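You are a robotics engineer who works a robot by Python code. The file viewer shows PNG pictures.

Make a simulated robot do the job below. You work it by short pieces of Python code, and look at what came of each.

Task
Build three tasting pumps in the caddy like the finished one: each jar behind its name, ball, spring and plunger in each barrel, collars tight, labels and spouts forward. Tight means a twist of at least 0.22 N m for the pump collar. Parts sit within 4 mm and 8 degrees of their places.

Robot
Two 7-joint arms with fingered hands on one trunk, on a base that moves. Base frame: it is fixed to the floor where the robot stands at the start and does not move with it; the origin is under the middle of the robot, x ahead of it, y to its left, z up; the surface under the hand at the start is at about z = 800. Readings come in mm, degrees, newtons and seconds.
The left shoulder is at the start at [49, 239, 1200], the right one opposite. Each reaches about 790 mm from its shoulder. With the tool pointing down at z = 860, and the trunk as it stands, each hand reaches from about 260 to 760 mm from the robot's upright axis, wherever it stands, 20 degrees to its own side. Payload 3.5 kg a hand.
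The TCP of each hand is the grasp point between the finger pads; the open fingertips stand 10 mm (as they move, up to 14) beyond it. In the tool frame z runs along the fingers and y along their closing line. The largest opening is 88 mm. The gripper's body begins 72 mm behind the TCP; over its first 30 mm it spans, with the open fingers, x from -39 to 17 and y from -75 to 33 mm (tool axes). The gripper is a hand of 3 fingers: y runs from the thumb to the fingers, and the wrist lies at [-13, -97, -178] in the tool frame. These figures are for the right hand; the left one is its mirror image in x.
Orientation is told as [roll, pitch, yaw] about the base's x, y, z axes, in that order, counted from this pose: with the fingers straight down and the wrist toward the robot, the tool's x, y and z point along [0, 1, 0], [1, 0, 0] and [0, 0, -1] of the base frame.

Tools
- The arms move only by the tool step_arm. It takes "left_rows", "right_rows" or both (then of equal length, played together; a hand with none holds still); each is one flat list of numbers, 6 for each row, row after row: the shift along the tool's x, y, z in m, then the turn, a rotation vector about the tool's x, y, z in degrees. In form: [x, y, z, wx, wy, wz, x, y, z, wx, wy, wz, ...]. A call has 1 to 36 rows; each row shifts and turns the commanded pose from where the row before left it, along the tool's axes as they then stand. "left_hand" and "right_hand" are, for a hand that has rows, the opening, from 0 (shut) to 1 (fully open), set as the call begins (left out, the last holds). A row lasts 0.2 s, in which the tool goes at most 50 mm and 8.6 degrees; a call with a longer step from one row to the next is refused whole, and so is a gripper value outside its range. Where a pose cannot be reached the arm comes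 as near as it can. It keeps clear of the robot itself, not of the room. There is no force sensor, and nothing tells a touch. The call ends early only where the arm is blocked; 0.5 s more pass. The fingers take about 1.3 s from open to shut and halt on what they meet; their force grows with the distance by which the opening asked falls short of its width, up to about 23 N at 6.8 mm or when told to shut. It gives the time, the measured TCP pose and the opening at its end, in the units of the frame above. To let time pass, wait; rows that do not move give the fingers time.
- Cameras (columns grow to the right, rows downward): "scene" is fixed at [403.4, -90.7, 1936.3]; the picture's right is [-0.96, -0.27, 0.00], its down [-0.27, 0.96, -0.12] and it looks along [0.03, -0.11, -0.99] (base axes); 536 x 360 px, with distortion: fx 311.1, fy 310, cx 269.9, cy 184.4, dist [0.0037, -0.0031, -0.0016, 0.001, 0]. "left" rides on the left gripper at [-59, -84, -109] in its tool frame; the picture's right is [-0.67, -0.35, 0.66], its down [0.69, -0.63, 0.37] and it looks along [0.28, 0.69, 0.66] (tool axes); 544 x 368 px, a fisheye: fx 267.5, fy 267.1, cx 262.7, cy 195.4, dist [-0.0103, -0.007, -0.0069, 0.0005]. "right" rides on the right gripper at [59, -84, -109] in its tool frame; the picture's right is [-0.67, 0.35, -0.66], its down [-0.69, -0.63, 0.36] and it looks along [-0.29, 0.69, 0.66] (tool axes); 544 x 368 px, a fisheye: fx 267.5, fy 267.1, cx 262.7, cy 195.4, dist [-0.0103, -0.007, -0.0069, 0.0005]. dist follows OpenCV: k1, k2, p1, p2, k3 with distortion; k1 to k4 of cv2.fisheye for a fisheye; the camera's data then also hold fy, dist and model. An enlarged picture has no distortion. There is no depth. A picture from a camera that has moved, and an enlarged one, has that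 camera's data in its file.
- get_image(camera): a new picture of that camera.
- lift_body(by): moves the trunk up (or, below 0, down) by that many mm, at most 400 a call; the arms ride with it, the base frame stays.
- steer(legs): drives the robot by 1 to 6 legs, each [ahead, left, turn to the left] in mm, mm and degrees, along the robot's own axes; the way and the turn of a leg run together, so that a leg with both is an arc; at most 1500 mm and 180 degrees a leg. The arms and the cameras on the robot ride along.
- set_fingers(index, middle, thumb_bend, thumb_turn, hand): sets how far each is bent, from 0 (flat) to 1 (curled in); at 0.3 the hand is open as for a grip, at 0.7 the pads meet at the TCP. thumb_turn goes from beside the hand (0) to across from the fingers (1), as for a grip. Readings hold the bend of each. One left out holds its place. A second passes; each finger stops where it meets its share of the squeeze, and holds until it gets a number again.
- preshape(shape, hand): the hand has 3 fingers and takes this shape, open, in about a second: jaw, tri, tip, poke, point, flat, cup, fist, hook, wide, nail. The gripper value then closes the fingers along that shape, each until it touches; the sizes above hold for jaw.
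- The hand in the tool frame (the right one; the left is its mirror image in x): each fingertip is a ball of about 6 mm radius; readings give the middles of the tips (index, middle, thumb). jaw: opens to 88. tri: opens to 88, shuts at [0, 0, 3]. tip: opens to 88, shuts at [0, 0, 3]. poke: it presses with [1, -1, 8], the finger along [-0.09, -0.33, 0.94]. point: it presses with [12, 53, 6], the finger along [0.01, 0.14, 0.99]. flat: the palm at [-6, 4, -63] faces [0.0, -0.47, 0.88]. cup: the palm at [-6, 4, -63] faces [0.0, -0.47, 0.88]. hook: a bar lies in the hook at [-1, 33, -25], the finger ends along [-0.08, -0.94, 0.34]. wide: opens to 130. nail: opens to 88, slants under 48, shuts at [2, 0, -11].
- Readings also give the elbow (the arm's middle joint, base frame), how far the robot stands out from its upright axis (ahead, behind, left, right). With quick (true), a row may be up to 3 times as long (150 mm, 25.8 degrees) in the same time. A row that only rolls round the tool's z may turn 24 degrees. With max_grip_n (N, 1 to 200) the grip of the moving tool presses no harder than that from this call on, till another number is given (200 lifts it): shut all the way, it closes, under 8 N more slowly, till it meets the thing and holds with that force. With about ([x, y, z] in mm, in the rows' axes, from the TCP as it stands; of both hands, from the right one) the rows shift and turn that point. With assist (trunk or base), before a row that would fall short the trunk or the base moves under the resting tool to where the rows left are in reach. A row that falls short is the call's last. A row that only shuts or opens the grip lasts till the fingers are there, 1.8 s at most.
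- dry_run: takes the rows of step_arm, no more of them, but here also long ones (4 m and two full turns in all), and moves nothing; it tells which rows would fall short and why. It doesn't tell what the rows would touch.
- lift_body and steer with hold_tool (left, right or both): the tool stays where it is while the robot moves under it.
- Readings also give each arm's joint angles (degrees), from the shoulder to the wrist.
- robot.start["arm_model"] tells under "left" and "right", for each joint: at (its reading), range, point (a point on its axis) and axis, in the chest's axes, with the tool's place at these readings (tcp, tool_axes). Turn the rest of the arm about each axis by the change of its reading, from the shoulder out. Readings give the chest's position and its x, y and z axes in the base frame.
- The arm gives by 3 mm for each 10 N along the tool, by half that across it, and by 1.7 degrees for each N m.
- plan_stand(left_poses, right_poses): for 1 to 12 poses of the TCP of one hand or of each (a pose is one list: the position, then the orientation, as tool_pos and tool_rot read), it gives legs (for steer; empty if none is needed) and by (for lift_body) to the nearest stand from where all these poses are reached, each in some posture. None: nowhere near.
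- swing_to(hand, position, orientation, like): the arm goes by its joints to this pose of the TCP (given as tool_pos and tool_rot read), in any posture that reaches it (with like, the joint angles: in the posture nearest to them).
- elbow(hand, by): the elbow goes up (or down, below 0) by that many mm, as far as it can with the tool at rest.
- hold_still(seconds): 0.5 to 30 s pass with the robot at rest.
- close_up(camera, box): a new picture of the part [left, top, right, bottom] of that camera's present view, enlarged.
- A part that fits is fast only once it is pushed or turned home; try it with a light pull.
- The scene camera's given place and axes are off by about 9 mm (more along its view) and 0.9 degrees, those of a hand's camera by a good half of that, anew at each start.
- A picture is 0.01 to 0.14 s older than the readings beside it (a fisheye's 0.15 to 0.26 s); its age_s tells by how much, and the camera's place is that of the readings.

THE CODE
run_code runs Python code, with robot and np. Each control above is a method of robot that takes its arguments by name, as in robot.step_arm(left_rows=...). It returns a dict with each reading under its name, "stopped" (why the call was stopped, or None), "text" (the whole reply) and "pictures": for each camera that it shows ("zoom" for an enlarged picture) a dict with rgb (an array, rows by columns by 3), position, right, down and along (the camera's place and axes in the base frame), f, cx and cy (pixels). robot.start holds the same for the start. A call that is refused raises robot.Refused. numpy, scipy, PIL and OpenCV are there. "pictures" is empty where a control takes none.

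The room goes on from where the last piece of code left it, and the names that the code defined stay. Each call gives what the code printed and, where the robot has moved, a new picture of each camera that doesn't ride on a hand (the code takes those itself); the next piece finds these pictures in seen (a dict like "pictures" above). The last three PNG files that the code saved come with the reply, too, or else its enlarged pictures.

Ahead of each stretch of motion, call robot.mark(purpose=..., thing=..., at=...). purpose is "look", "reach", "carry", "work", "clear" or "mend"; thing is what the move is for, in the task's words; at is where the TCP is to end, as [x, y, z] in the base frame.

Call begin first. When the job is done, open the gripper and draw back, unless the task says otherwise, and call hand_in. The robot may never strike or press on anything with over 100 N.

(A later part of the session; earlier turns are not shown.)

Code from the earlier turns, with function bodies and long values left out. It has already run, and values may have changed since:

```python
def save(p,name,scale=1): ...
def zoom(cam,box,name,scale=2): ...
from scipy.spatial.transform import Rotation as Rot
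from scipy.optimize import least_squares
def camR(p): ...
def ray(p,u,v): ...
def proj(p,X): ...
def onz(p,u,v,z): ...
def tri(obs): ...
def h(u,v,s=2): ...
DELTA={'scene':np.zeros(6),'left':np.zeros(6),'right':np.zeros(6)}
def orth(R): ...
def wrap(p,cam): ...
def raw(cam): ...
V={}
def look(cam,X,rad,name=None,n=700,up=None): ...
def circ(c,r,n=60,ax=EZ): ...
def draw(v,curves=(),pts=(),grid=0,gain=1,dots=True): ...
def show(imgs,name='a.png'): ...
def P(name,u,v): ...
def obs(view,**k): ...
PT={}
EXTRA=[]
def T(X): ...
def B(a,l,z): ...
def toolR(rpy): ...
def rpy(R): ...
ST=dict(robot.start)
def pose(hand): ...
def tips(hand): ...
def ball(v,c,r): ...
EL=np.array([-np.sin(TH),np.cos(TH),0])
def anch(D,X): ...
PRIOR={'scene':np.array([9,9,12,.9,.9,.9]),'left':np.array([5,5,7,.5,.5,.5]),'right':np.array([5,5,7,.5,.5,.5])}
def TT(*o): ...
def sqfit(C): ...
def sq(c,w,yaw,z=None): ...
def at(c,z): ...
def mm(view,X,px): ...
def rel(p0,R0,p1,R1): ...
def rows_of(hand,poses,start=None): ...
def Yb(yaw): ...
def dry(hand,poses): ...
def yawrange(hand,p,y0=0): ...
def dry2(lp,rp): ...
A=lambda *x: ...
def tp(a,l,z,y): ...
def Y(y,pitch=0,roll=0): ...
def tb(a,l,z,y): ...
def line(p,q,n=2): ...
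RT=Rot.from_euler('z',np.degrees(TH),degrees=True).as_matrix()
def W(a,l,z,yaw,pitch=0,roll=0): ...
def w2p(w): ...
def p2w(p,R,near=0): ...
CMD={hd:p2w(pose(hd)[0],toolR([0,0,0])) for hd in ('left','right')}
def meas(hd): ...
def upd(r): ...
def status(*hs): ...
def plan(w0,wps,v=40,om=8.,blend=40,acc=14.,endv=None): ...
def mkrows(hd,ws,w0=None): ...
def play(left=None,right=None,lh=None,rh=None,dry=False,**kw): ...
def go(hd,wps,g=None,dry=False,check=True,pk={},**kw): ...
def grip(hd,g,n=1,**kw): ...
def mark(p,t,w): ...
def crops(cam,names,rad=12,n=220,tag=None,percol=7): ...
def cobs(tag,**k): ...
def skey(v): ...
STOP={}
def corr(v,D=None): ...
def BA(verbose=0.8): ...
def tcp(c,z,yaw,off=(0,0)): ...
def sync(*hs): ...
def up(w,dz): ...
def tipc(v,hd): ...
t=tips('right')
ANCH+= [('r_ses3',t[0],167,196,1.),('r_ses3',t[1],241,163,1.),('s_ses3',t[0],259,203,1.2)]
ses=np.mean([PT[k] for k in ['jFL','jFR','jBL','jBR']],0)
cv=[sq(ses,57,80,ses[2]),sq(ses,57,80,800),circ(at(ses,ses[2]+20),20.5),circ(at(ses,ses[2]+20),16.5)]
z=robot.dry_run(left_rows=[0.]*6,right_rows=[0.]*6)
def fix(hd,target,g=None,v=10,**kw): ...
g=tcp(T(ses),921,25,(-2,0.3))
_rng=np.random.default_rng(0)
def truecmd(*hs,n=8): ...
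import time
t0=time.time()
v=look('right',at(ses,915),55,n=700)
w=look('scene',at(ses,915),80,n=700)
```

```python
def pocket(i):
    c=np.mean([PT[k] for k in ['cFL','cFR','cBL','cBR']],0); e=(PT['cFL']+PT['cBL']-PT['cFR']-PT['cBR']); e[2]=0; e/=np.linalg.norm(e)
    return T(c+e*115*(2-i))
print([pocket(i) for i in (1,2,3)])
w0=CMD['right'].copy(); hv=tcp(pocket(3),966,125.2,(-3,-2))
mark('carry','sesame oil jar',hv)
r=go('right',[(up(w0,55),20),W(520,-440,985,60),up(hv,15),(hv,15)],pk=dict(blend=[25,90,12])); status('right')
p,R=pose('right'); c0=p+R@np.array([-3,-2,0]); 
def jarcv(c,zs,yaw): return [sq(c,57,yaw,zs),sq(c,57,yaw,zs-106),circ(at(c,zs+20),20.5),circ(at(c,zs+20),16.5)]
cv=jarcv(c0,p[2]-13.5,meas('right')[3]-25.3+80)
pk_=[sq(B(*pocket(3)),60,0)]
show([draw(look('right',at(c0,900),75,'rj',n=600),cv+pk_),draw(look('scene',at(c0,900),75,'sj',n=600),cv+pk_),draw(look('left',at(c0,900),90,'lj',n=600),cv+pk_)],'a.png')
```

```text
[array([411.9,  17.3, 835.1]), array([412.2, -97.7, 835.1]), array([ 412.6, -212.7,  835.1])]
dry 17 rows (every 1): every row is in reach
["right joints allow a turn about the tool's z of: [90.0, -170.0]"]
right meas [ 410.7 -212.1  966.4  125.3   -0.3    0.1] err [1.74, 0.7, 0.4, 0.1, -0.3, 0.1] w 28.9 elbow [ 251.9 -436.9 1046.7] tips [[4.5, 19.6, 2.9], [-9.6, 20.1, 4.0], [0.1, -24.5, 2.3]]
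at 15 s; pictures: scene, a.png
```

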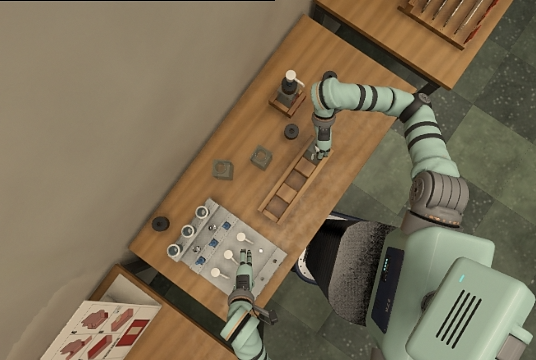

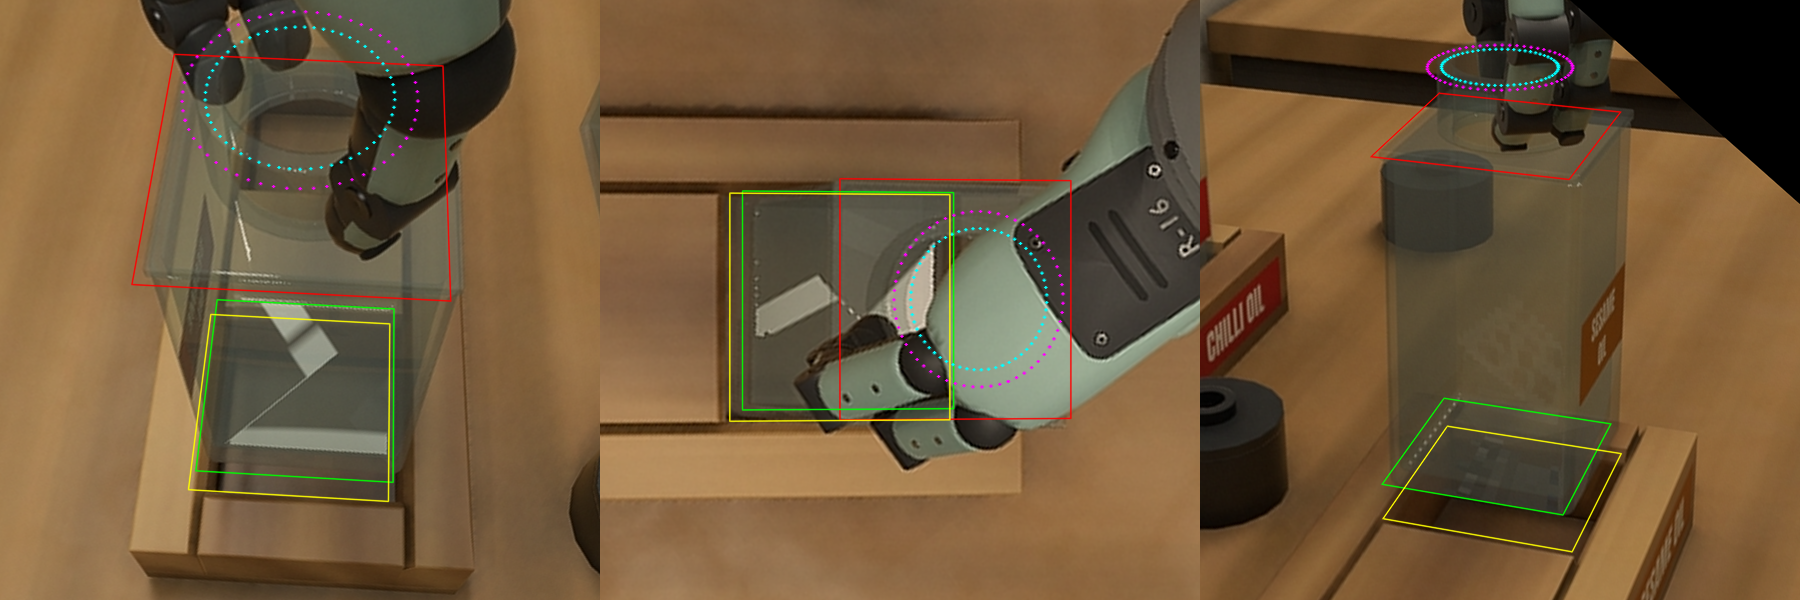

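```python
show([crops('right',['cFR','cBR','cFL','cBL','colA','h1','h2','p1','brFR','g1','prFR','colC','h3','p3'],rad=18,n=200,tag='R2')],'a.png')
show([draw(look('right',at(c0,900),70,'rj',n=900),gain=1.4),draw(look('left',at(c0,900),80,'lj',n=900),gain=1.4)],'b.png')
```

```text
at 15 s; pictures: a.png, b.png
```

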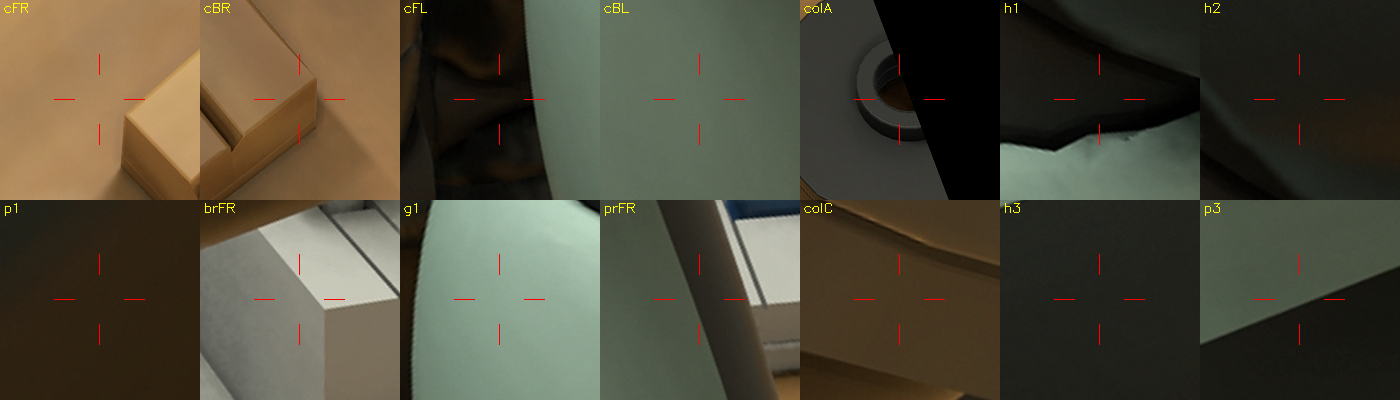

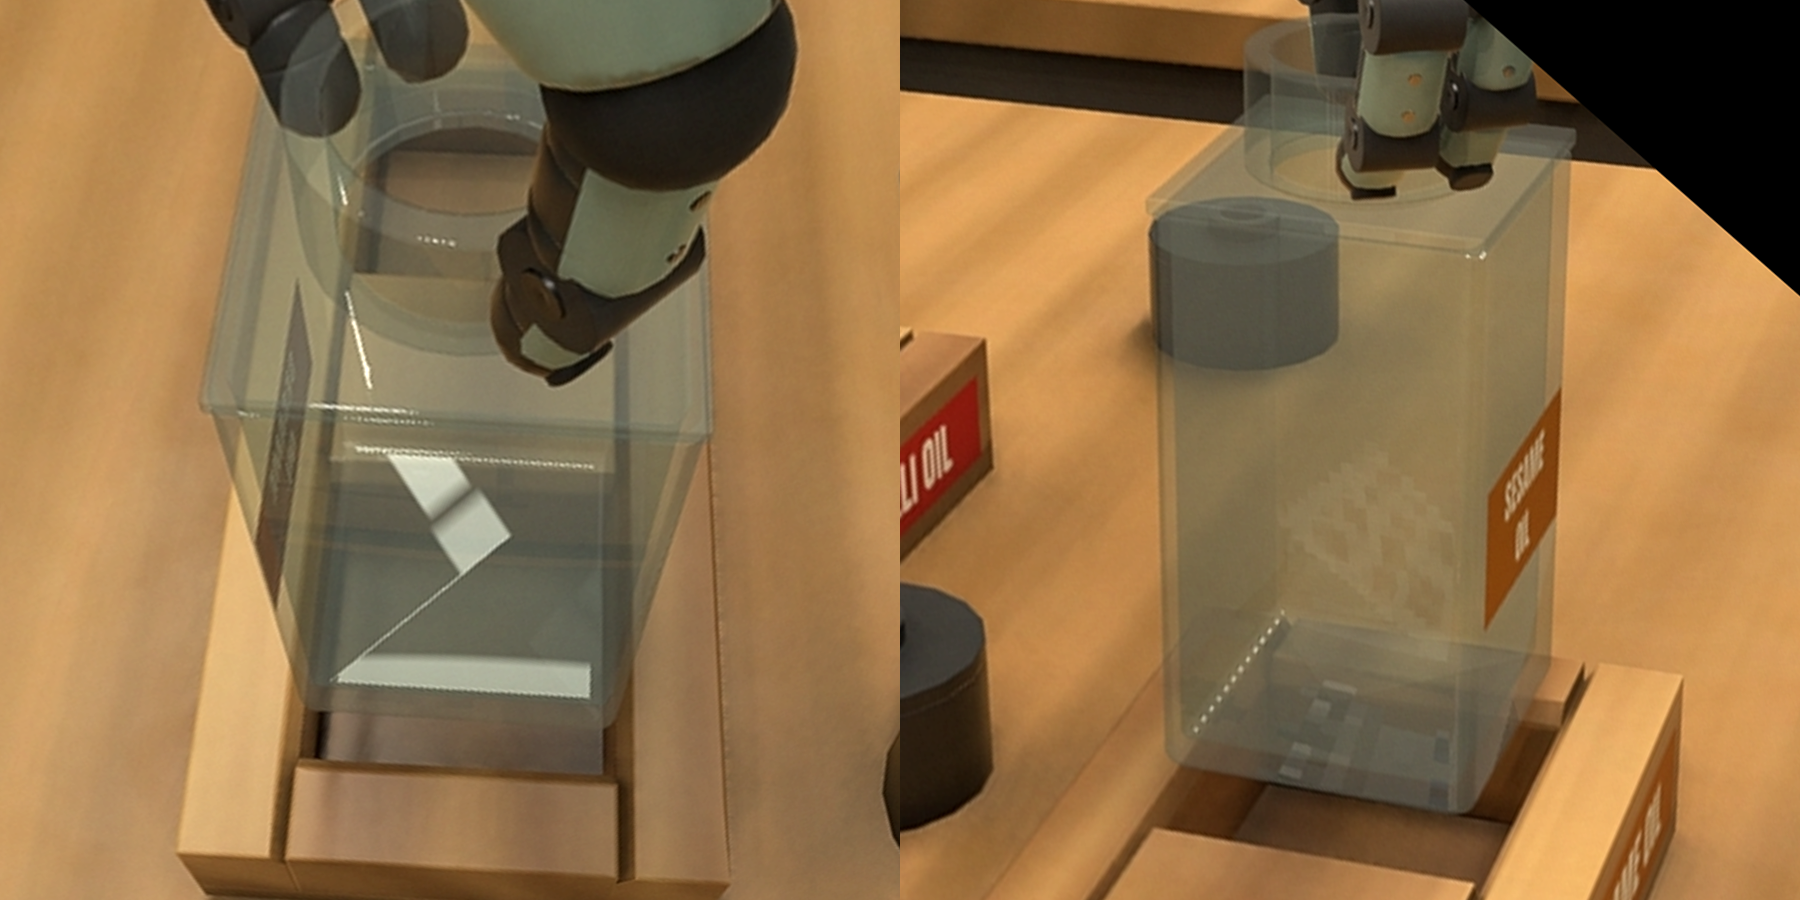

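```python
cobs('R2',cFR=(126,116),cBR=(117,78),brFR=(124,110))
BA(); print(np.array(anch({**DELTA,**STOP},None)))
for n in ['h1','h3','g1','cFL','cFR','cBL','cBR','fFLb','fhead','jFL','jBR']: print(n,T(PT[n]),end='; ')
```

```text
scene:403.4,-90.7,1936.3 rms 0.31 0 brFR:1.3 jFL:0.9
left:389.8,145.4,1119.6 rms 0.24 [0.17, -0.34, 0.04, 0.06, 0.06, 0.01] brFR:0.9
right:333.9,-157.1,1223.8 rms 0.28 [-0.14, 0.38, -0.0, -0.05, -0.09, -0.02] prBR:0.9 cFR:0.9
left:341.3,136.1,1130.5 rms 0.27 [-0.16, 0.33, -0.04, -0.07, -0.07, -0.02] 
right:444.8,-607.9,1091.4 rms 0.42 [-0.12, 0.27, 0.01, -0.07, -0.02, 0.0] jBL:1.0
right:416.7,-580.7,1035.0 rms 0.39 [0.62, -0.18, 0.15, 0.03, 0.08, -0.0] 
right:277.8,-437.0,1072.9 rms 0.38 [-0.13, -0.53, -0.18, 0.1, 0.02, 0.01] 
scene [-0.2, 3.67, 6.94, -0.91, -0.32, -0.01] sd [2.65, 2.73, 0.9, 0.14, 0.14, 0.05]
left [5.35, -2.77, 3.07, -0.39, -0.53, -0.22] sd [0.65, 0.64, 0.67, 0.1, 0.12, 0.07]
right [6.53, 3.2, -8.62, 0.02, -0.36, -0.63] sd [0.53, 0.52, 0.6, 0.09, 0.1, 0.07]
[-0.1 -0.2  1.2  0.2  0.8 -0.8  1.1 -0.1  0.9 -0.7  0.5 -0.9  1.4  1.3  1.6  0.7  1.9  0.2]
h1 [452.4 179.  832.3]; h3 [451.9 329.2 832.3]; g1 [367.3 178.9 818.9]; cFL [363.   67.8 835.1]; cFR [ 364.9 -261.4  835.2]; cBL [462.9  68.4 835.2]; cBR [ 464.4 -260.7  835.2]; fFLb [ 565.6 -277.   797.9]; fhead [ 614.1 -324.7 1015.3]; jFL [ 673.1 -391.7  904.6]; jBR [ 720.  -458.3  904.5];
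at 15 s; pictures: none, as the robot has not moved
```

```python
class PD(dict):
    def get(s,k,d=None): return s[k] if k in s else np.array([.9,.9,.9,.15,.15,.15])
PRIOR=PD(PRIOR)
# fingertip anchors belong to the hand: no per-stop error, and tighter
def anch(D,X):
    r=[]
    for v,Q,u,w,s in ANCH:
        if V[v]['cam']=='scene': continue
        c=corr(V[v],{k:D[k] for k in DELTA}); r+=list((proj(c,Q)[0]-[u,w])*np.linalg.norm(Q-c['position'])/c['f']/(s*0.7))
    return r
EXTRA[:]=[anch]
BA(); print(np.array(anch({**DELTA,**STOP},None)))
for n in ['h1','h3','g1','cFL','cFR','cBL','cBR','fFLb','fhead','jFL','jBR']: print(n,T(PT[n]),end='; ')
def fitbody(ob,x0,prior=None):
    "ob: (view, local point, u, v); x0 = a,l,z,yaw,tilt about l, tilt about a"
    def tf(x,q): return B(*x[:3])+RT@Rot.from_euler('zyx',x[3:],degrees=True).apply(q)
    def res(x):
        r=[]
        for vn,q,u,w in ob:
            c=corr(V[vn]); Q=tf(x,q); r+=list((proj(c,Q)[0]-[u,w])*np.linalg.norm(Q-c['position'])/c['f'])
        return np.r_[r,(x-x0)/(np.array(prior) if prior is not None else 100)*0.4]
    s=least_squares(res,np.array(x0,float)); print('fit',s.x,'res',s.fun[:-6]); return s.x,lambda q: tf(s.x,q)
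hw=28.5
x,f=fitbody([('rj',(-hw,-hw,0),198,400),('rj',(hw,-hw,0),714,428),('lj',(hw,hw,0),246,200),('lj',(-hw,hw,0),582,243),('lj',(-hw,-hw,0),677,128),
  ('rj',(-27.5,-27.5,-106),307,706),('rj',(27.5,-27.5,-106),612,726),('lj',(27.5,27.5,-106),270,768),('lj',(-27.5,27.5,-106),572,812)],np.r_[T(c0)[:2],952,0,0,0])
print('bottom',T(f((0,0,-106))),'pocket',pocket(3))
SQ=np.array([(1,1,0),(1,-1,0),(-1,-1,0),(-1,1,0),(1,1,0)])*hw
cv=[f(SQ),f(SQ+[0,0,-106]),sq(B(*pocket(3)),60,0)]
show([draw(V[k],cv) for k in ('rj','lj')],'a.png'); show([draw(V['sj'],cv)],'b.png')
```

```text
scene:403.4,-90.7,1936.3 rms 0.27 0 brFR:1.2
left:389.8,145.4,1119.6 rms 0.21 [0.66, -0.82, -0.13, 0.02, 0.07, -0.0] 
right:333.9,-157.1,1223.8 rms 0.28 [-0.69, 0.3, 0.49, -0.0, -0.09, -0.03] prBR:0.9 cFR:1.0
left:341.3,136.1,1130.5 rms 0.24 [-0.53, 1.45, -0.13, -0.08, -0.13, -0.02] 
right:444.8,-607.9,1091.4 rms 0.19 [-0.53, 0.37, 0.2, -0.07, -0.06, -0.01] 
right:416.7,-580.7,1035.0 rms 0.20 [1.21, -1.14, -0.04, 0.08, 0.05, -0.02] 
right:277.8,-437.0,1072.9 rms 0.10 [-0.8, -2.04, -0.84, 0.15, 0.0, 0.03] 
scene [-0.55, 5.87, 7.94, -0.77, -0.29, 0.16] sd [3.01, 3.42, 1.58, 0.17, 0.16, 0.1]
left [5.21, -3.02, 4.61, -0.19, -0.4, -0.12] sd [0.66, 0.65, 1.13, 0.15, 0.17, 0.13]
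right [6.44, 3.88, -8.88, -0.09, -0.22, -0.52] sd [0.56, 0.57, 0.97, 0.15, 0.15, 0.13]
[-0.6 -0.2  1.   0.4 -0.1 -0.4  0.4  0.5  0.4 -0.6  0.3 -0.9  0.5  0.4  0.7 -0.4]
h1 [453.2 178.3 832.1]; h3 [453.1 328.3 832.1]; g1 [368.3 178.6 818.7]; cFL [363.6  67.6 834.7]; cFR [ 364.2 -261.6  834.8]; cBL [463.4  67.9 834.8]; cBR [ 463.9 -261.3  834.8]; fFLb [ 565.3 -277.9  797.3]; fhead [ 613.1 -325.4 1015.1]; jFL [ 671.9 -392.2  907.1]; jBR [ 717.9 -458.2  907.1]; fit [ 411.7 -210.6  954.3    1.1   -0.3    0.2] res [-0.6  1.  -1.1 -0.5 -0.2  0.8  0.5 -0.2 -2.3  0.2 -1.   0.9 -1.  -0.9 -0.6 -1.  -1.1 -0.3]
bottom [ 412.3 -210.1  848.3] pocket [ 414.  -211.9  834.8]
Traceback (most recent call last):
  File "code34", line 29, in <module>
    cv=[f(SQ),f(SQ+[0,0,-106]),sq(B(*pocket(3)),60,0)]
        ~^^^^
  File "code34", line 23, in <lambda>
    s=least_squares(res,np.array(x0,float)); print('fit',s.x,'res',s.fun[:-6]); return s.x,lambda q: tf(s.x,q)
                                                                                                     ~~^^^^^^^
  File "code34", line 17, in tf
    def tf(x,q): return B(*x[:3])+RT@Rot.from_euler('zyx',x[3:],degrees=True).apply(q)
                                  ~~^~~~~~~~~~~~~~~~~~~~~~~~~~~~~~~~~~~~~~~~~~~~~~~~~~
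ValueError: matmul: Input operand 1 has a mismatch in its core dimension 0, with gufunc signature (n?,k),(k,m?)->(n?,m?) (size 5 is different from 3)
at 15 s; pictures: none, as the robot has not moved
```

```python
w=CMD['right']+[1.3,-1.5,0,-0.8,0,0]; e=up(w,-41.5)
mark('carry','sesame oil jar',e)
r=go('right',[(up(w,-6),8),(e,9)],pk=dict(blend=3),check=False); status('right')
k3=B(*pocket(3)); cv=jarcv(k3,913,0)
show([draw(look('right',at(k3,880),75,'rj',n=600),cv),draw(look('scene',at(k3,880),75,'sj',n=600),cv),draw(look('left',at(k3,880),90,'lj',n=600),cv)],'a.png')
```

```text
["right joints allow a turn about the tool's z of: [100.0, -180.0]"]
right meas [ 410.3 -213.2  926.9  124.4    0.     0.1] err [0.0, 1.08, 2.4, 0.0, 0.0, 0.1] w 28.8 elbow [ 237.6 -427.1 1018. ] tips [[4.5, 19.6, 2.9], [-8.8, 20.6, 3.1], [0.1, -24.5, 2.3]]
at 16 s; pictures: scene, a.png
```

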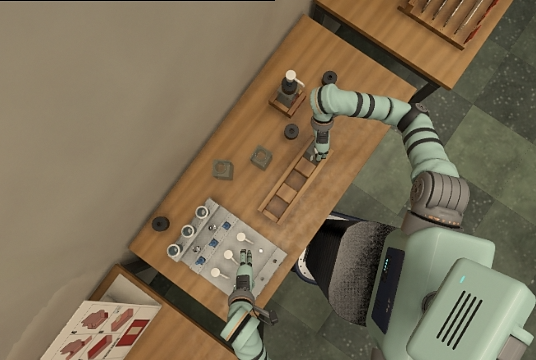

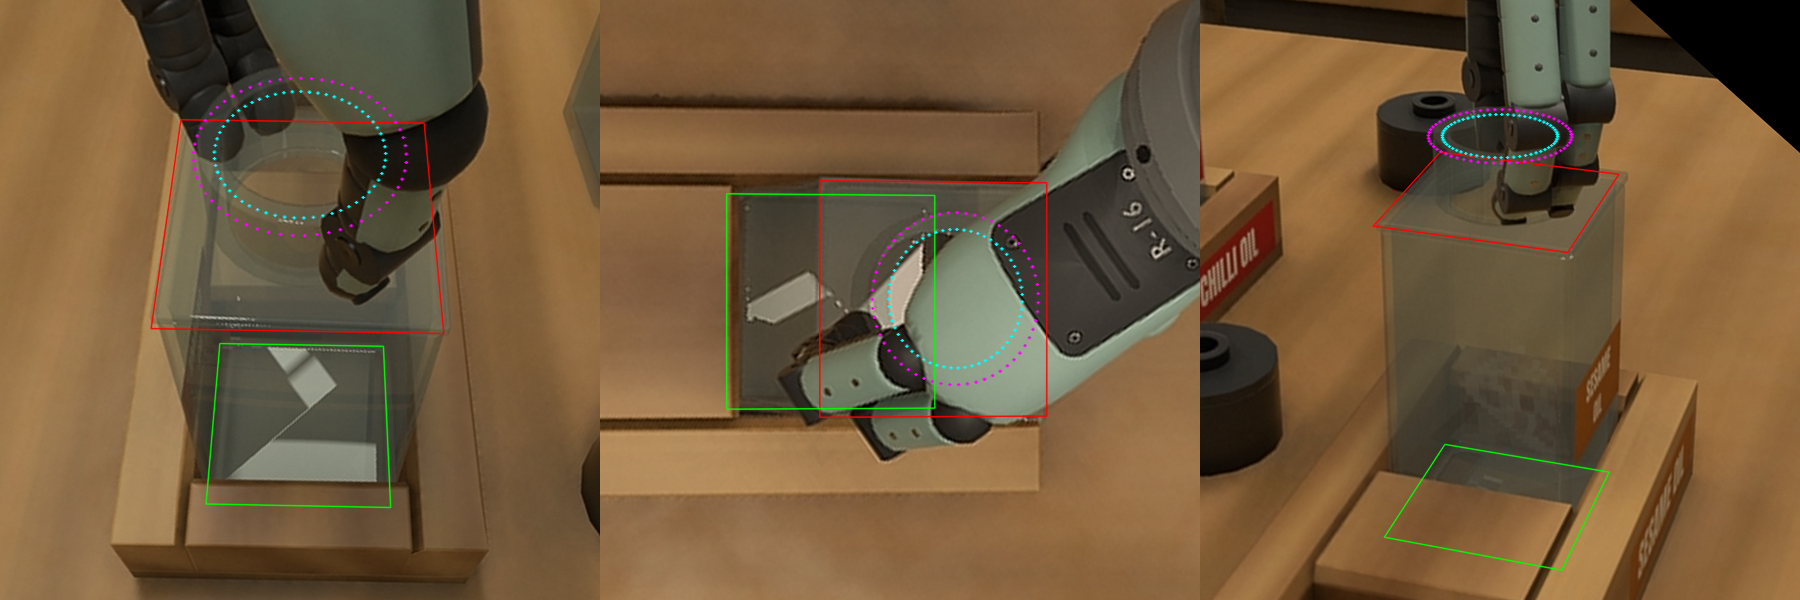

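```python
vin=np.mean([onz(*P('s_vin',95,194),906.5),onz(*P('s_vin',414,477),906.5)],0); print(T(vin))
soy=np.mean([onz(*P('s_soy2',*q),906.5) for q in [(66,160),(222,402),(475,256),(317,8)]],0); print(T(soy))
show([draw(look('scene',at(vin,870),65,'s_vin2',n=600),jarcv(vin,906.5,4)),draw(look('left',at(vin,870),80,'l_vin2',n=600),jarcv(vin,906.5,4)),draw(look('scene',at(soy,870),65,'s_soy3',n=600),jarcv(soy,906.5,-58.4))],'a.png')
g=tcp(T(vin),921,-40,(-2.5,-1)); w0=CMD['right']
path=[(up(w0,45),25),up(g,55),(g,14)]
ws=plan(w0,path+[up(g,55),tcp(pocket(2),975,135.5),tcp(pocket(2),925,135.5)],blend=20); play(right=ws,dry=True)
```

```text
[555.5 -85.3 906.5]
[639.   27.  906.5]
dry 51 rows (every 2): every row is in reach
at 16 s; pictures: scene, a.png
```

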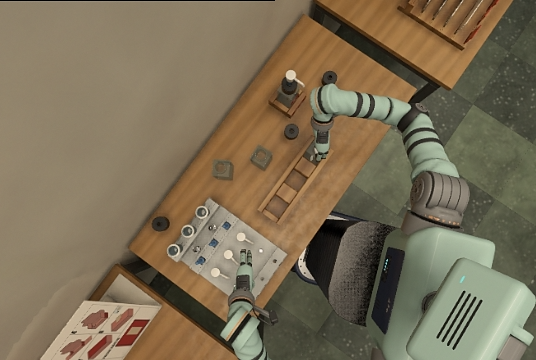

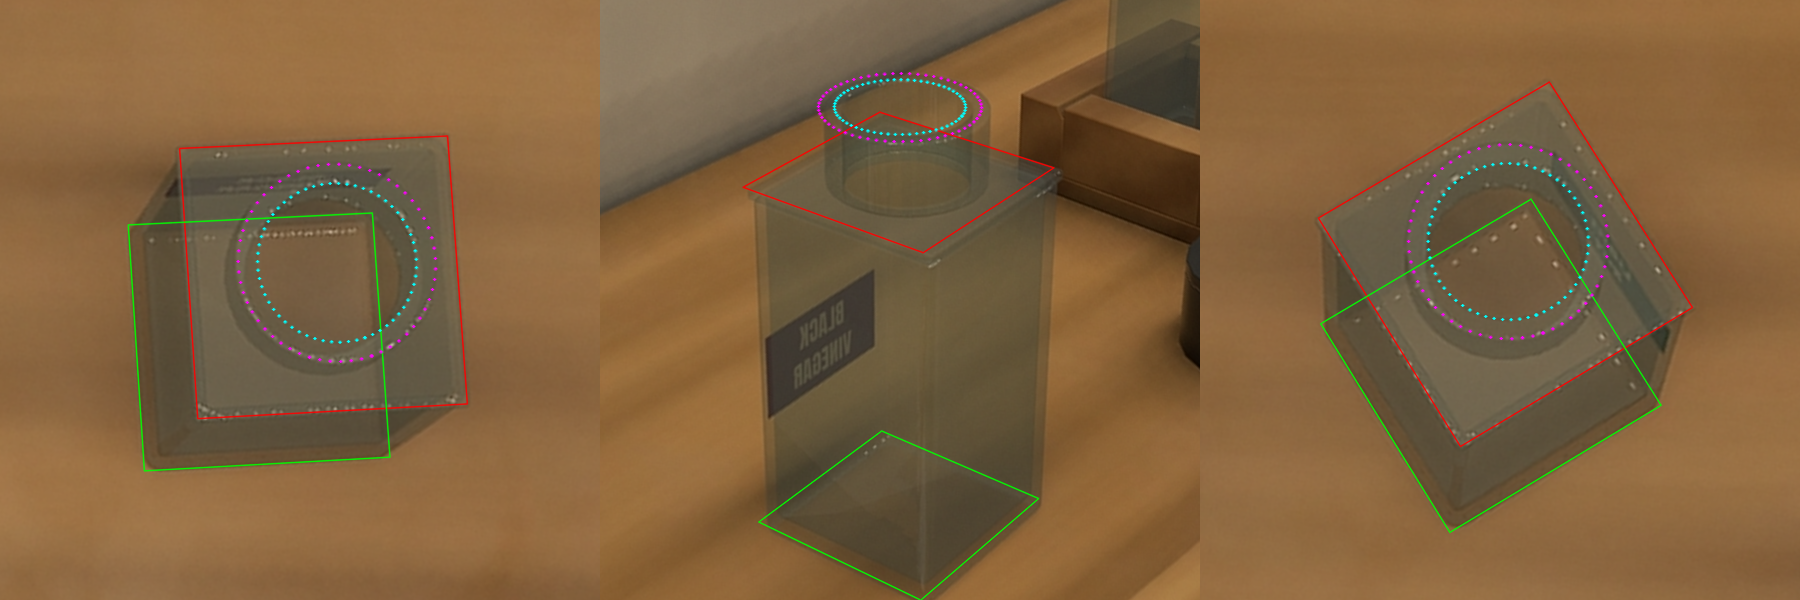

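```python
KEYS={}
for v_ in V.values():
    if v_['cam']!='scene': KEYS.setdefault(v_['cam']+':'+','.join('%.1f'%x for x in v_['p0']),(v_['cam'],v_['p0'],v_['R0']))
def skey(v):
    if 'key' in v: return v['key']
    k=v['cam']+':'+','.join('%.1f'%x for x in v['p0'])
    if v['cam']!='scene':
        for kk,(cm,p0,R0_) in KEYS.items():
            if cm==v['cam'] and np.linalg.norm(p0-v['p0'])<1.5 and np.abs(R0_-v['R0']).max()<0.01: k=kk; break
        else: KEYS[k]=(v['cam'],v['p0'],v['R0'])
    v['key']=k; return k
mark('clear','sesame oil jar',up(w0,45))
grip('right',0.72)
g=tcp(T(vin),920.5,-40,(-2.5,-1))
mark('reach','black vinegar jar',g)
r=go('right',[(up(w0,45),25),up(g,50),(g,14)],pk=dict(blend=20)); status('right')
cv=jarcv(vin,906.5,4)
v=look('right',at(vin,915),55,'r_vin3',n=600); w=look('scene',at(vin,915),70,n=600); u=look('left',at(vin,915),70,n=600)
show([draw(v,cv+tipc(v,'right')),draw(w,cv+tipc(w,'right')),draw(u,cv+tipc(u,'right'))],'a.png')
```

```text
["right joints allow a turn about the tool's z of: [100.0, -180.0]"]
dry 27 rows (every 1): every row is in reach
["right joints allow a turn about the tool's z of: [0.0, -350.0]"]
right meas [559.5 -84.  919.8 -39.8   0.   -0.1] err [1.61, 0.03, -0.7, 0.2, 0.0, -0.1] w 62.0 elbow [ 394.9 -306.5 1102.9] tips [[4.8, 37.2, 3.1], [-9.2, 37.5, 2.8], [0.3, -37.7, 1.3]]
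at 24 s; pictures: scene, a.png
```

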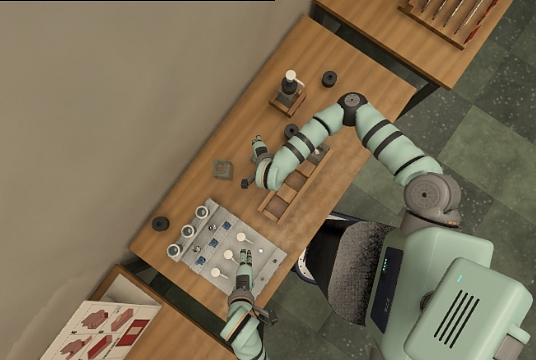

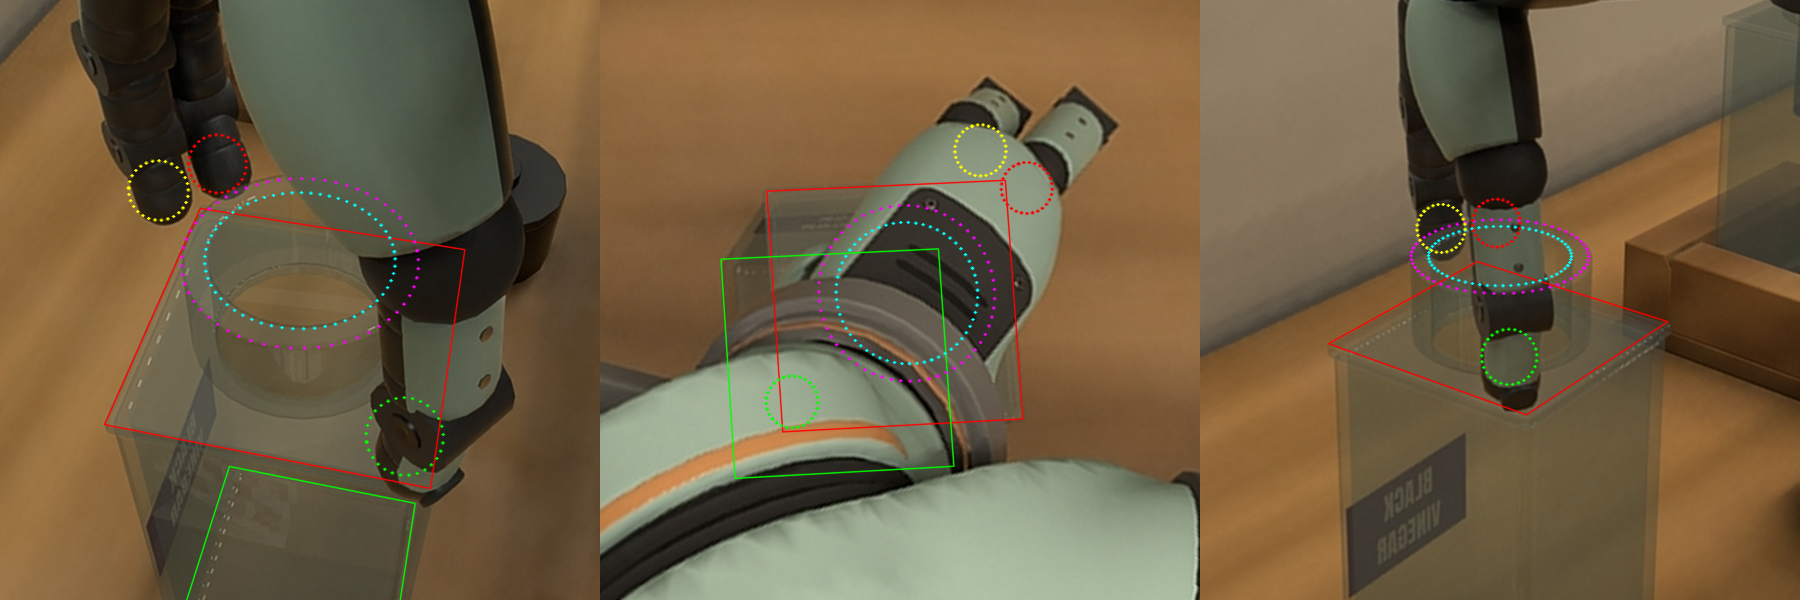

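```python
grip('right',0); status('right')
w0=CMD['right'].copy(); hv=tcp(pocket(2),966,135.6,(-3,-2.5))
mark('carry','black vinegar jar',hv)
r=go('right',[(up(w0,55),20),up(hv,12),(hv,12)],pk=dict(blend=[25,8])); status('right')
p,R=pose('right'); c0=p+R@np.array([-3,-2.5,0]); k2=B(*pocket(2))
cv=jarcv(c0,p[2]-13,meas('right')[3]+39.8+4)+[sq(k2,60,0)]
show([draw(look('right',at(c0,900),75,'rj',n=600),cv),draw(look('scene',at(c0,900),75,'sj',n=600),cv),draw(look('left',at(c0,900),90,'lj',n=600),cv)],'a.png')
show([draw(look('right',at(k2,842),50,'rj2',n=800),gain=1.4),draw(look('left',at(k2,842),55,'lj2',n=800),gain=1.4)],'b.png')
```

```text
["right joints allow a turn about the tool's z of: [0.0, -350.0]"]
right meas [559.6 -84.1 919.9 -39.8   0.    0. ] err [1.74, -0.03, -0.6, 0.2, 0.0, 0.0] w 33.1 elbow [ 401.1 -309.6 1103.5] tips [[5.9, 20.8, 3.1], [-10.0, 23.4, 2.7], [0.6, -22.9, 1.9]]
dry 27 rows (every 1): every row is in reach
["right joints allow a turn about the tool's z of: [80.0, -190.0]"]
right meas [410.4 -97.4 966.2 135.5  -0.2   0. ] err [0.48, -0.12, 0.2, -0.1, -0.2, 0.0] w 28.1 elbow [ 348.7 -407.4 1138.2] tips [[6.2, 18.2, 3.3], [-10.2, 21.8, 3.2], [-0.1, -21.6, 2.0]]
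at 31 s; pictures: scene, a.png, b.png
```

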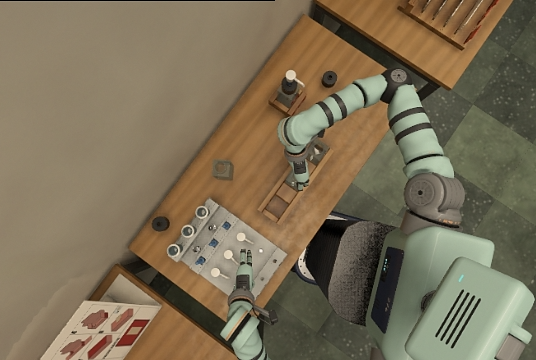

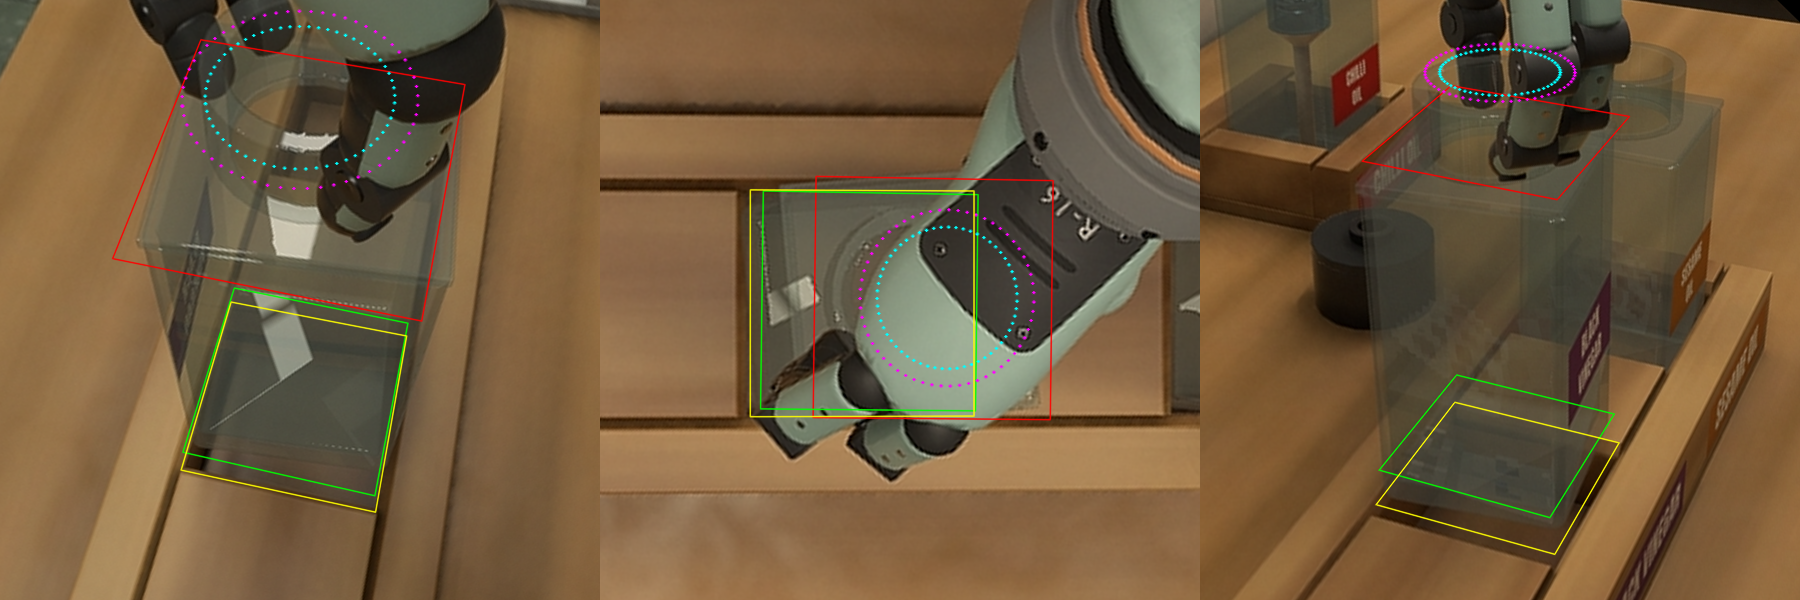

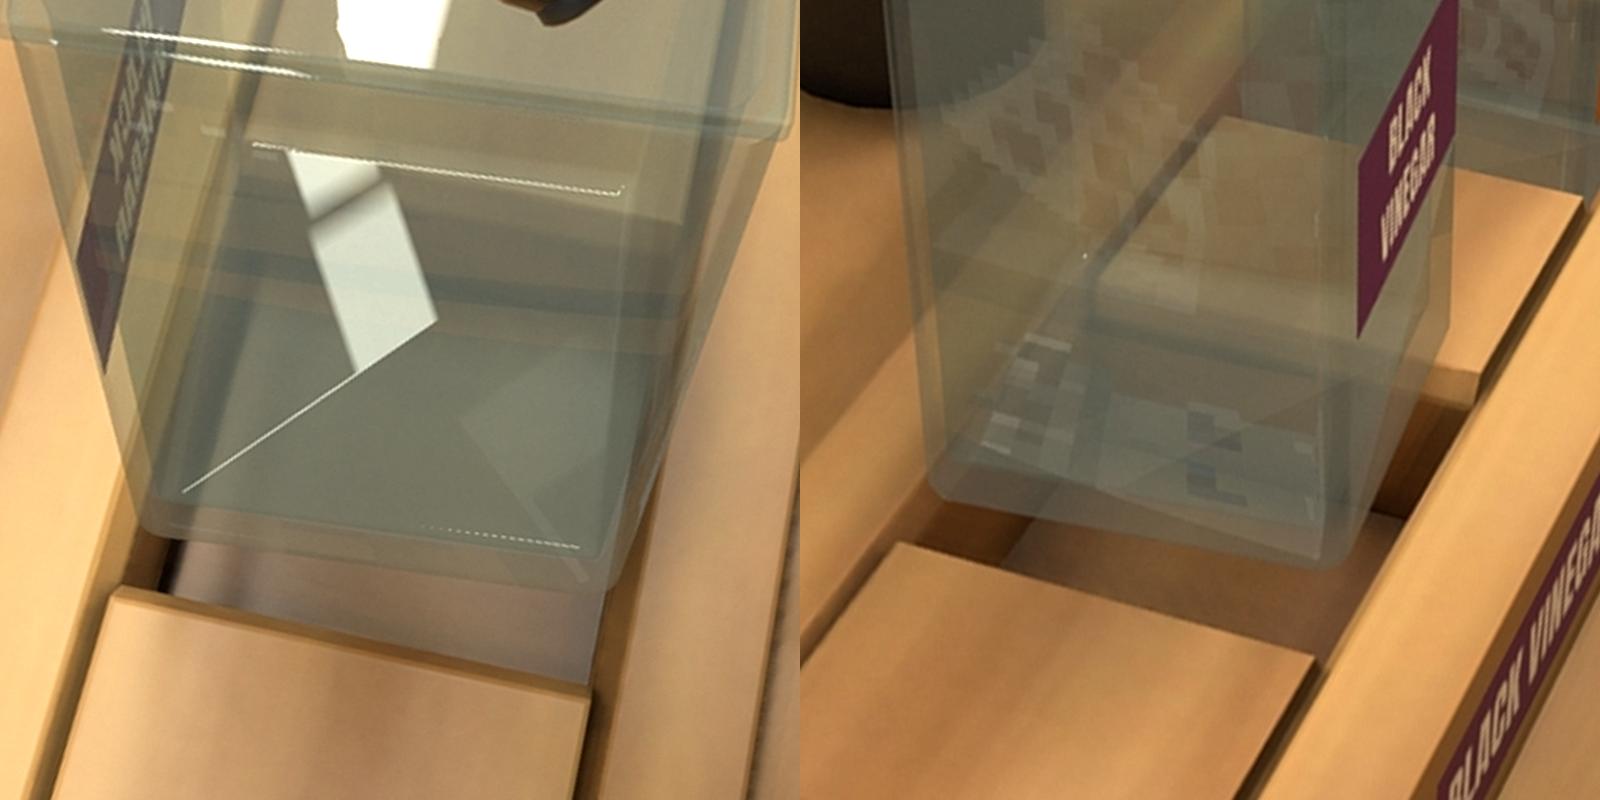

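```python
def local_fix(ob):
    k=skey(V[ob[0][0]]); 
    def res(x):
        D={**DELTA,k:x}; r=[]
        for vn,Q,u,w in ob:
            c=corr(V[vn],D); r+=list((proj(c,Q)[0]-[u,w])*np.linalg.norm(Q-c['position'])/c['f']/0.3)
        return np.r_[r,x/np.array([1.2,1.2,1.2,.15,.15,.15])]
    s=least_squares(res,np.zeros(6)); STOP[k]=s.x; print(k,np.round(s.x,2).tolist(),'res',s.fun[:-6]*0.3)
def fitbody(ob,x0,prior=None):
    def tf(x,q): return B(*x[:3])+Rot.from_euler('zyx',x[3:],degrees=True).apply(np.array(q,float))@RT.T
    def res(x):
        r=[]
        for vn,q,u,w in ob:
            c=corr(V[vn]); Q=tf(x,q); r+=list((proj(c,Q)[0]-[u,w])*np.linalg.norm(Q-c['position'])/c['f'])
        return np.r_[r,(x-x0)/(np.array(prior) if prior is not None else 100)*0.4]
    s=least_squares(res,np.array(x0,float)); print('fit',s.x,'res',s.fun[:-6]); return s.x,lambda q: tf(s.x,q)
local_fix([('rj2',PT['d1FL']-115*EL,112,597),('rj2',PT['d1BL']-115*EL,590,697)])
local_fix([('lj2',PT['d1BR'],98,542),('lj2',PT['d1FR'],514,657)])
x,f=fitbody([('rj',(-hw,-hw,0),136,238),('rj',(hw,-hw,0),456,275),('lj',(hw,hw,0),155,186),('lj',(-hw,hw,0),350,224),('sj',(hw,hw,0),178,184),
  ('rj2',(-28,-28,-106),142,532),('rj2',(28,-28,-106),614,595),('lj2',(28,28,-106),126,494),('lj2',(-28,28,-106),545,575)],np.r_[T(c0)[:2],952,0,0,0])
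print('bottom',T(f((0,0,-106))),'pocket',pocket(2))
SQ=np.array([(1,1,0),(1,-1,0),(-1,-1,0),(-1,1,0),(1,1,0)])*hw
cv=[f(SQ),f(SQ+[0,0,-106]),sq(k2,60,0)]
show([draw(V[k],cv) for k in ('rj','sj','lj')],'a.png')
```

```text
right:333.9,-333.2,1074.8 [-2.08, -0.09, 0.2, -0.0, -0.11, 0.06] res [ 0.3  0.1 -0.3  0.1]
left:341.3,136.1,1130.5 [-0.98, 0.01, 0.59, -0.03, -0.11, -0.05] res [ 0.1  0.1 -0.1 -0.1]
fit [415.1 -91.  951.3   4.5   1.1  -1.9] res [ 1.1 -0.4 -0.8  0.1 -0.7  1.4  1.8 -1.3  0.1 -0.1 -0.1 -0.2 -0.4  0.3  0.1 -0.1 -1.4 -0.3]
bottom [413.2 -94.5 845.3] pocket [413.8 -96.9 834.8]
at 31 s; pictures: a.png
```

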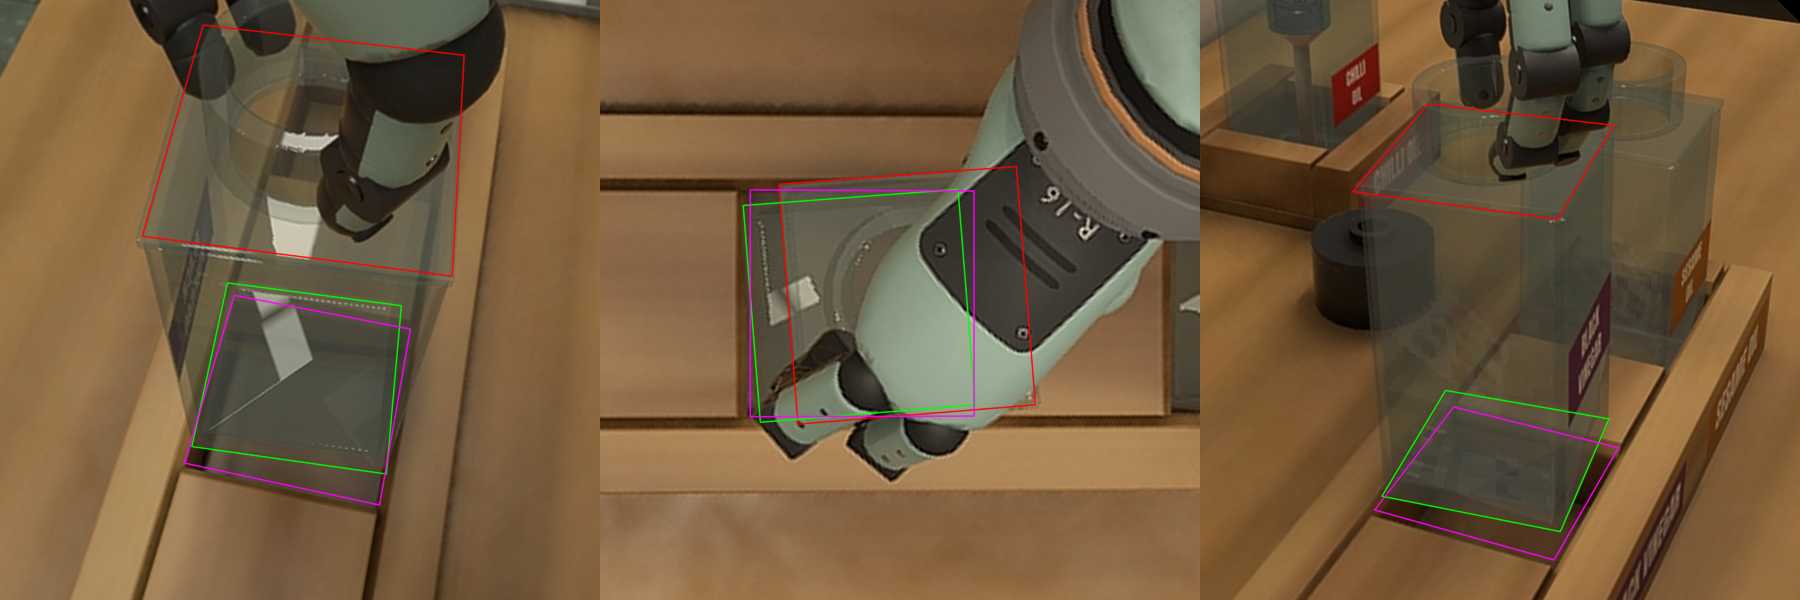

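```python
def carry_to(hd,c,Rb,target):
    "c,target in table frame; Rb = the body's present rotation in the table frame (to be undone)"
    p,R=w2p(CMD[hd]); Rc=RT@Rb.T@RT.T
    return p2w(B(*target)+Rc@(p-B(*c)),Rc@R,near=CMD[hd][3])
Rb=Rot.from_euler('zyx',x[3:],degrees=True).as_matrix()
w=carry_to('right',x[:3],Rb,np.r_[pocket(2)[:2],946]); e=up(w,-34.5); print(w)
mark('carry','black vinegar jar',e)
r=go('right',[(w,6),(e,8)],pk=dict(blend=2),check=False); status('right')
cv=jarcv(k2,912.5,0)
show([draw(look('right',at(k2,880),75,'rj',n=600),cv),draw(look('scene',at(k2,880),75,'sj',n=600),cv),draw(look('left',at(k2,880),90,'lj',n=600),cv)],'a.png')
```

```text
[ 407.8 -103.1  960.4  131.1   -0.6   -2.1]
["right joints allow a turn about the tool's z of: [90.0, -200.0]"]
right meas [ 407.5 -104.1  926.9  131.1   -0.5   -2.1] err [-0.24, -0.95, 0.97, -0.05, 0.08, -0.01] w 28.1 elbow [ 325.3 -415.6 1115.4] tips [[6.2, 18.2, 3.3], [-11.1, 22.3, 2.8], [-1.9, -22.0, 2.2]]
at 34 s; pictures: scene, a.png
```

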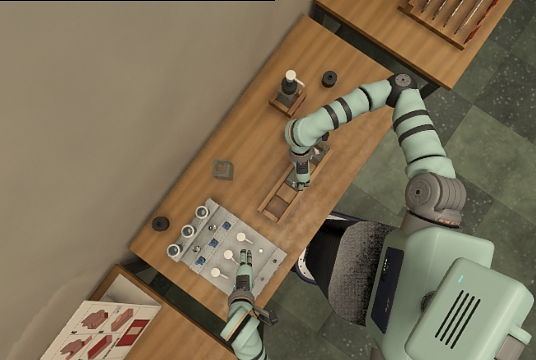

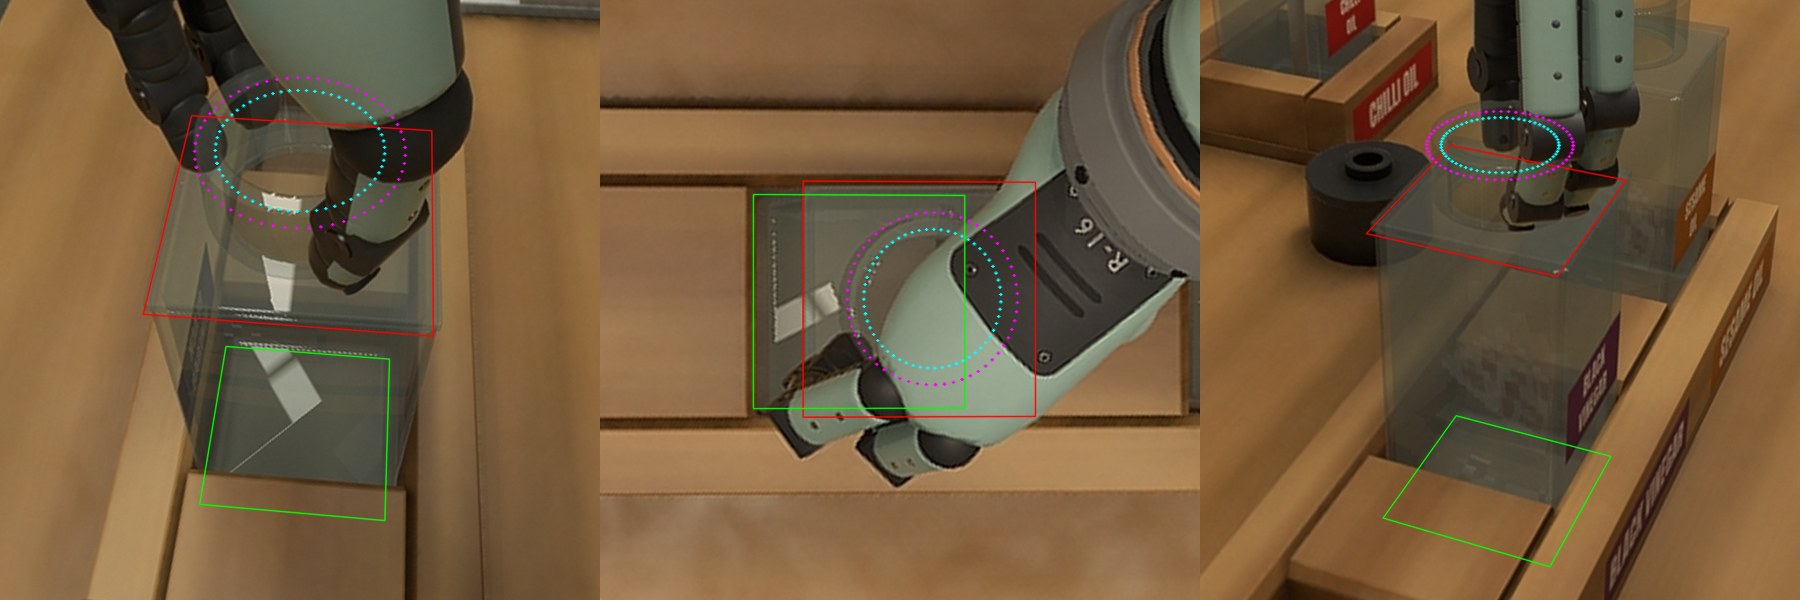

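```python
w0=CMD['right'].copy(); e=W(440,-190,1020,100)
mark('clear','black vinegar jar',e)
grip('right',0.75)
r=go('right',[(up(w0,50),25),e],pk=dict(blend=25)); status('right')
robot.mark(purpose='reach',thing='light soy jar',at=[float(x) for x in B(425,77,1022)])
r=upd(robot.steer(legs=[[0,0,-20.3]])); print(r['text'])
CMD['left'][3]-=20.3; CMD['right'][3]-=20.3; truecmd(n=6); status()
```

```text
["right joints allow a turn about the tool's z of: [90.0, -200.0]"]
dry 8 rows (every 1): every row is in reach
["right joints allow a turn about the tool's z of: [60.0, -40.0]"]
right meas [ 438.4 -190.7 1019.1  100.     0.1   -0.1] err [-1.63, -0.65, -0.9, 0.0, 0.1, -0.1] w 64.1 elbow [ 258.6 -472.5 1256.7] tips [[4.8, 38.8, 4.4], [-9.1, 38.3, 2.8], [0.0, -40.6, 1.7]]
clock: 39.5
left_tool_pos: [427.0, -74.0, 1021.2]
left_tool_rot: [-0.1, 0.0, -90.2]
left_width: 87.8
left_shape: jaw
left_bend: [0.3, 0.3, 0.3, 0.97]
left_fingertips: [[-4.5, 48.4, 1.6], [8.9, 49.2, 3.1], [0.0, -49.4, 1.6]]
left_joint angles: [46.6, 32.7, -21.8, 116.8, 105.1, -114.3, 30.6]
left_elbow: [374.2, 245.3, 1028.1]
right_tool_pos: [209.3, -430.3, 1018.8]
right_tool_rot: [-0.1, 0.0, 59.7]
right_width: 64.1
right_shape: jaw
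right_bend: [0.4, 0.4, 0.42, 0.99]
right_fingertips: [[4.8, 38.8, 4.4], [-9.1, 38.3, 2.8], [0.0, -40.6, 1.7]]
right_joint angles: [8.7, 103.1, -11.4, 117.9, 150.4, -66.9, -47.6]
right_elbow: [-111.2, -527.0, 1262.2]
trunk travel left (down, up): [-274.0, 180.0]
robot x, y, heading: [3.0, -2.6, -20.1]
stands out: [464.0, 265.0, 431.0, 605.0]
chest position: [-0.8, -0.9, 1198.7]
chest axes: [[0.9355, -0.3418, -0.0899], [0.3432, 0.9393, 0.0006], [0.0842, -0.0314, 0.996]]
left meas [ 426.2   78.7 1021.2  -69.9    0.    -0.1] err [0.75, 0.26, -0.22, -0.12, -0.1, -0.16] w 87.8 elbow [ 265.9  359.9 1028.1] tips [[-4.5, 48.4, 1.6], [8.9, 49.2, 3.1], [0.0, -49.4, 1.6]]
right meas [ 345.6 -331.  1018.8   80.     0.    -0.1] err [-1.29, -0.78, -0.26, 0.01, -0.11, 0.07] w 64.1 elbow [  78.5 -532.8 1262.2] tips [[4.8, 38.8, 4.4], [-9.1, 38.3, 2.8], [0.0, -40.6, 1.7]]
at 40 s; pictures: scene
```

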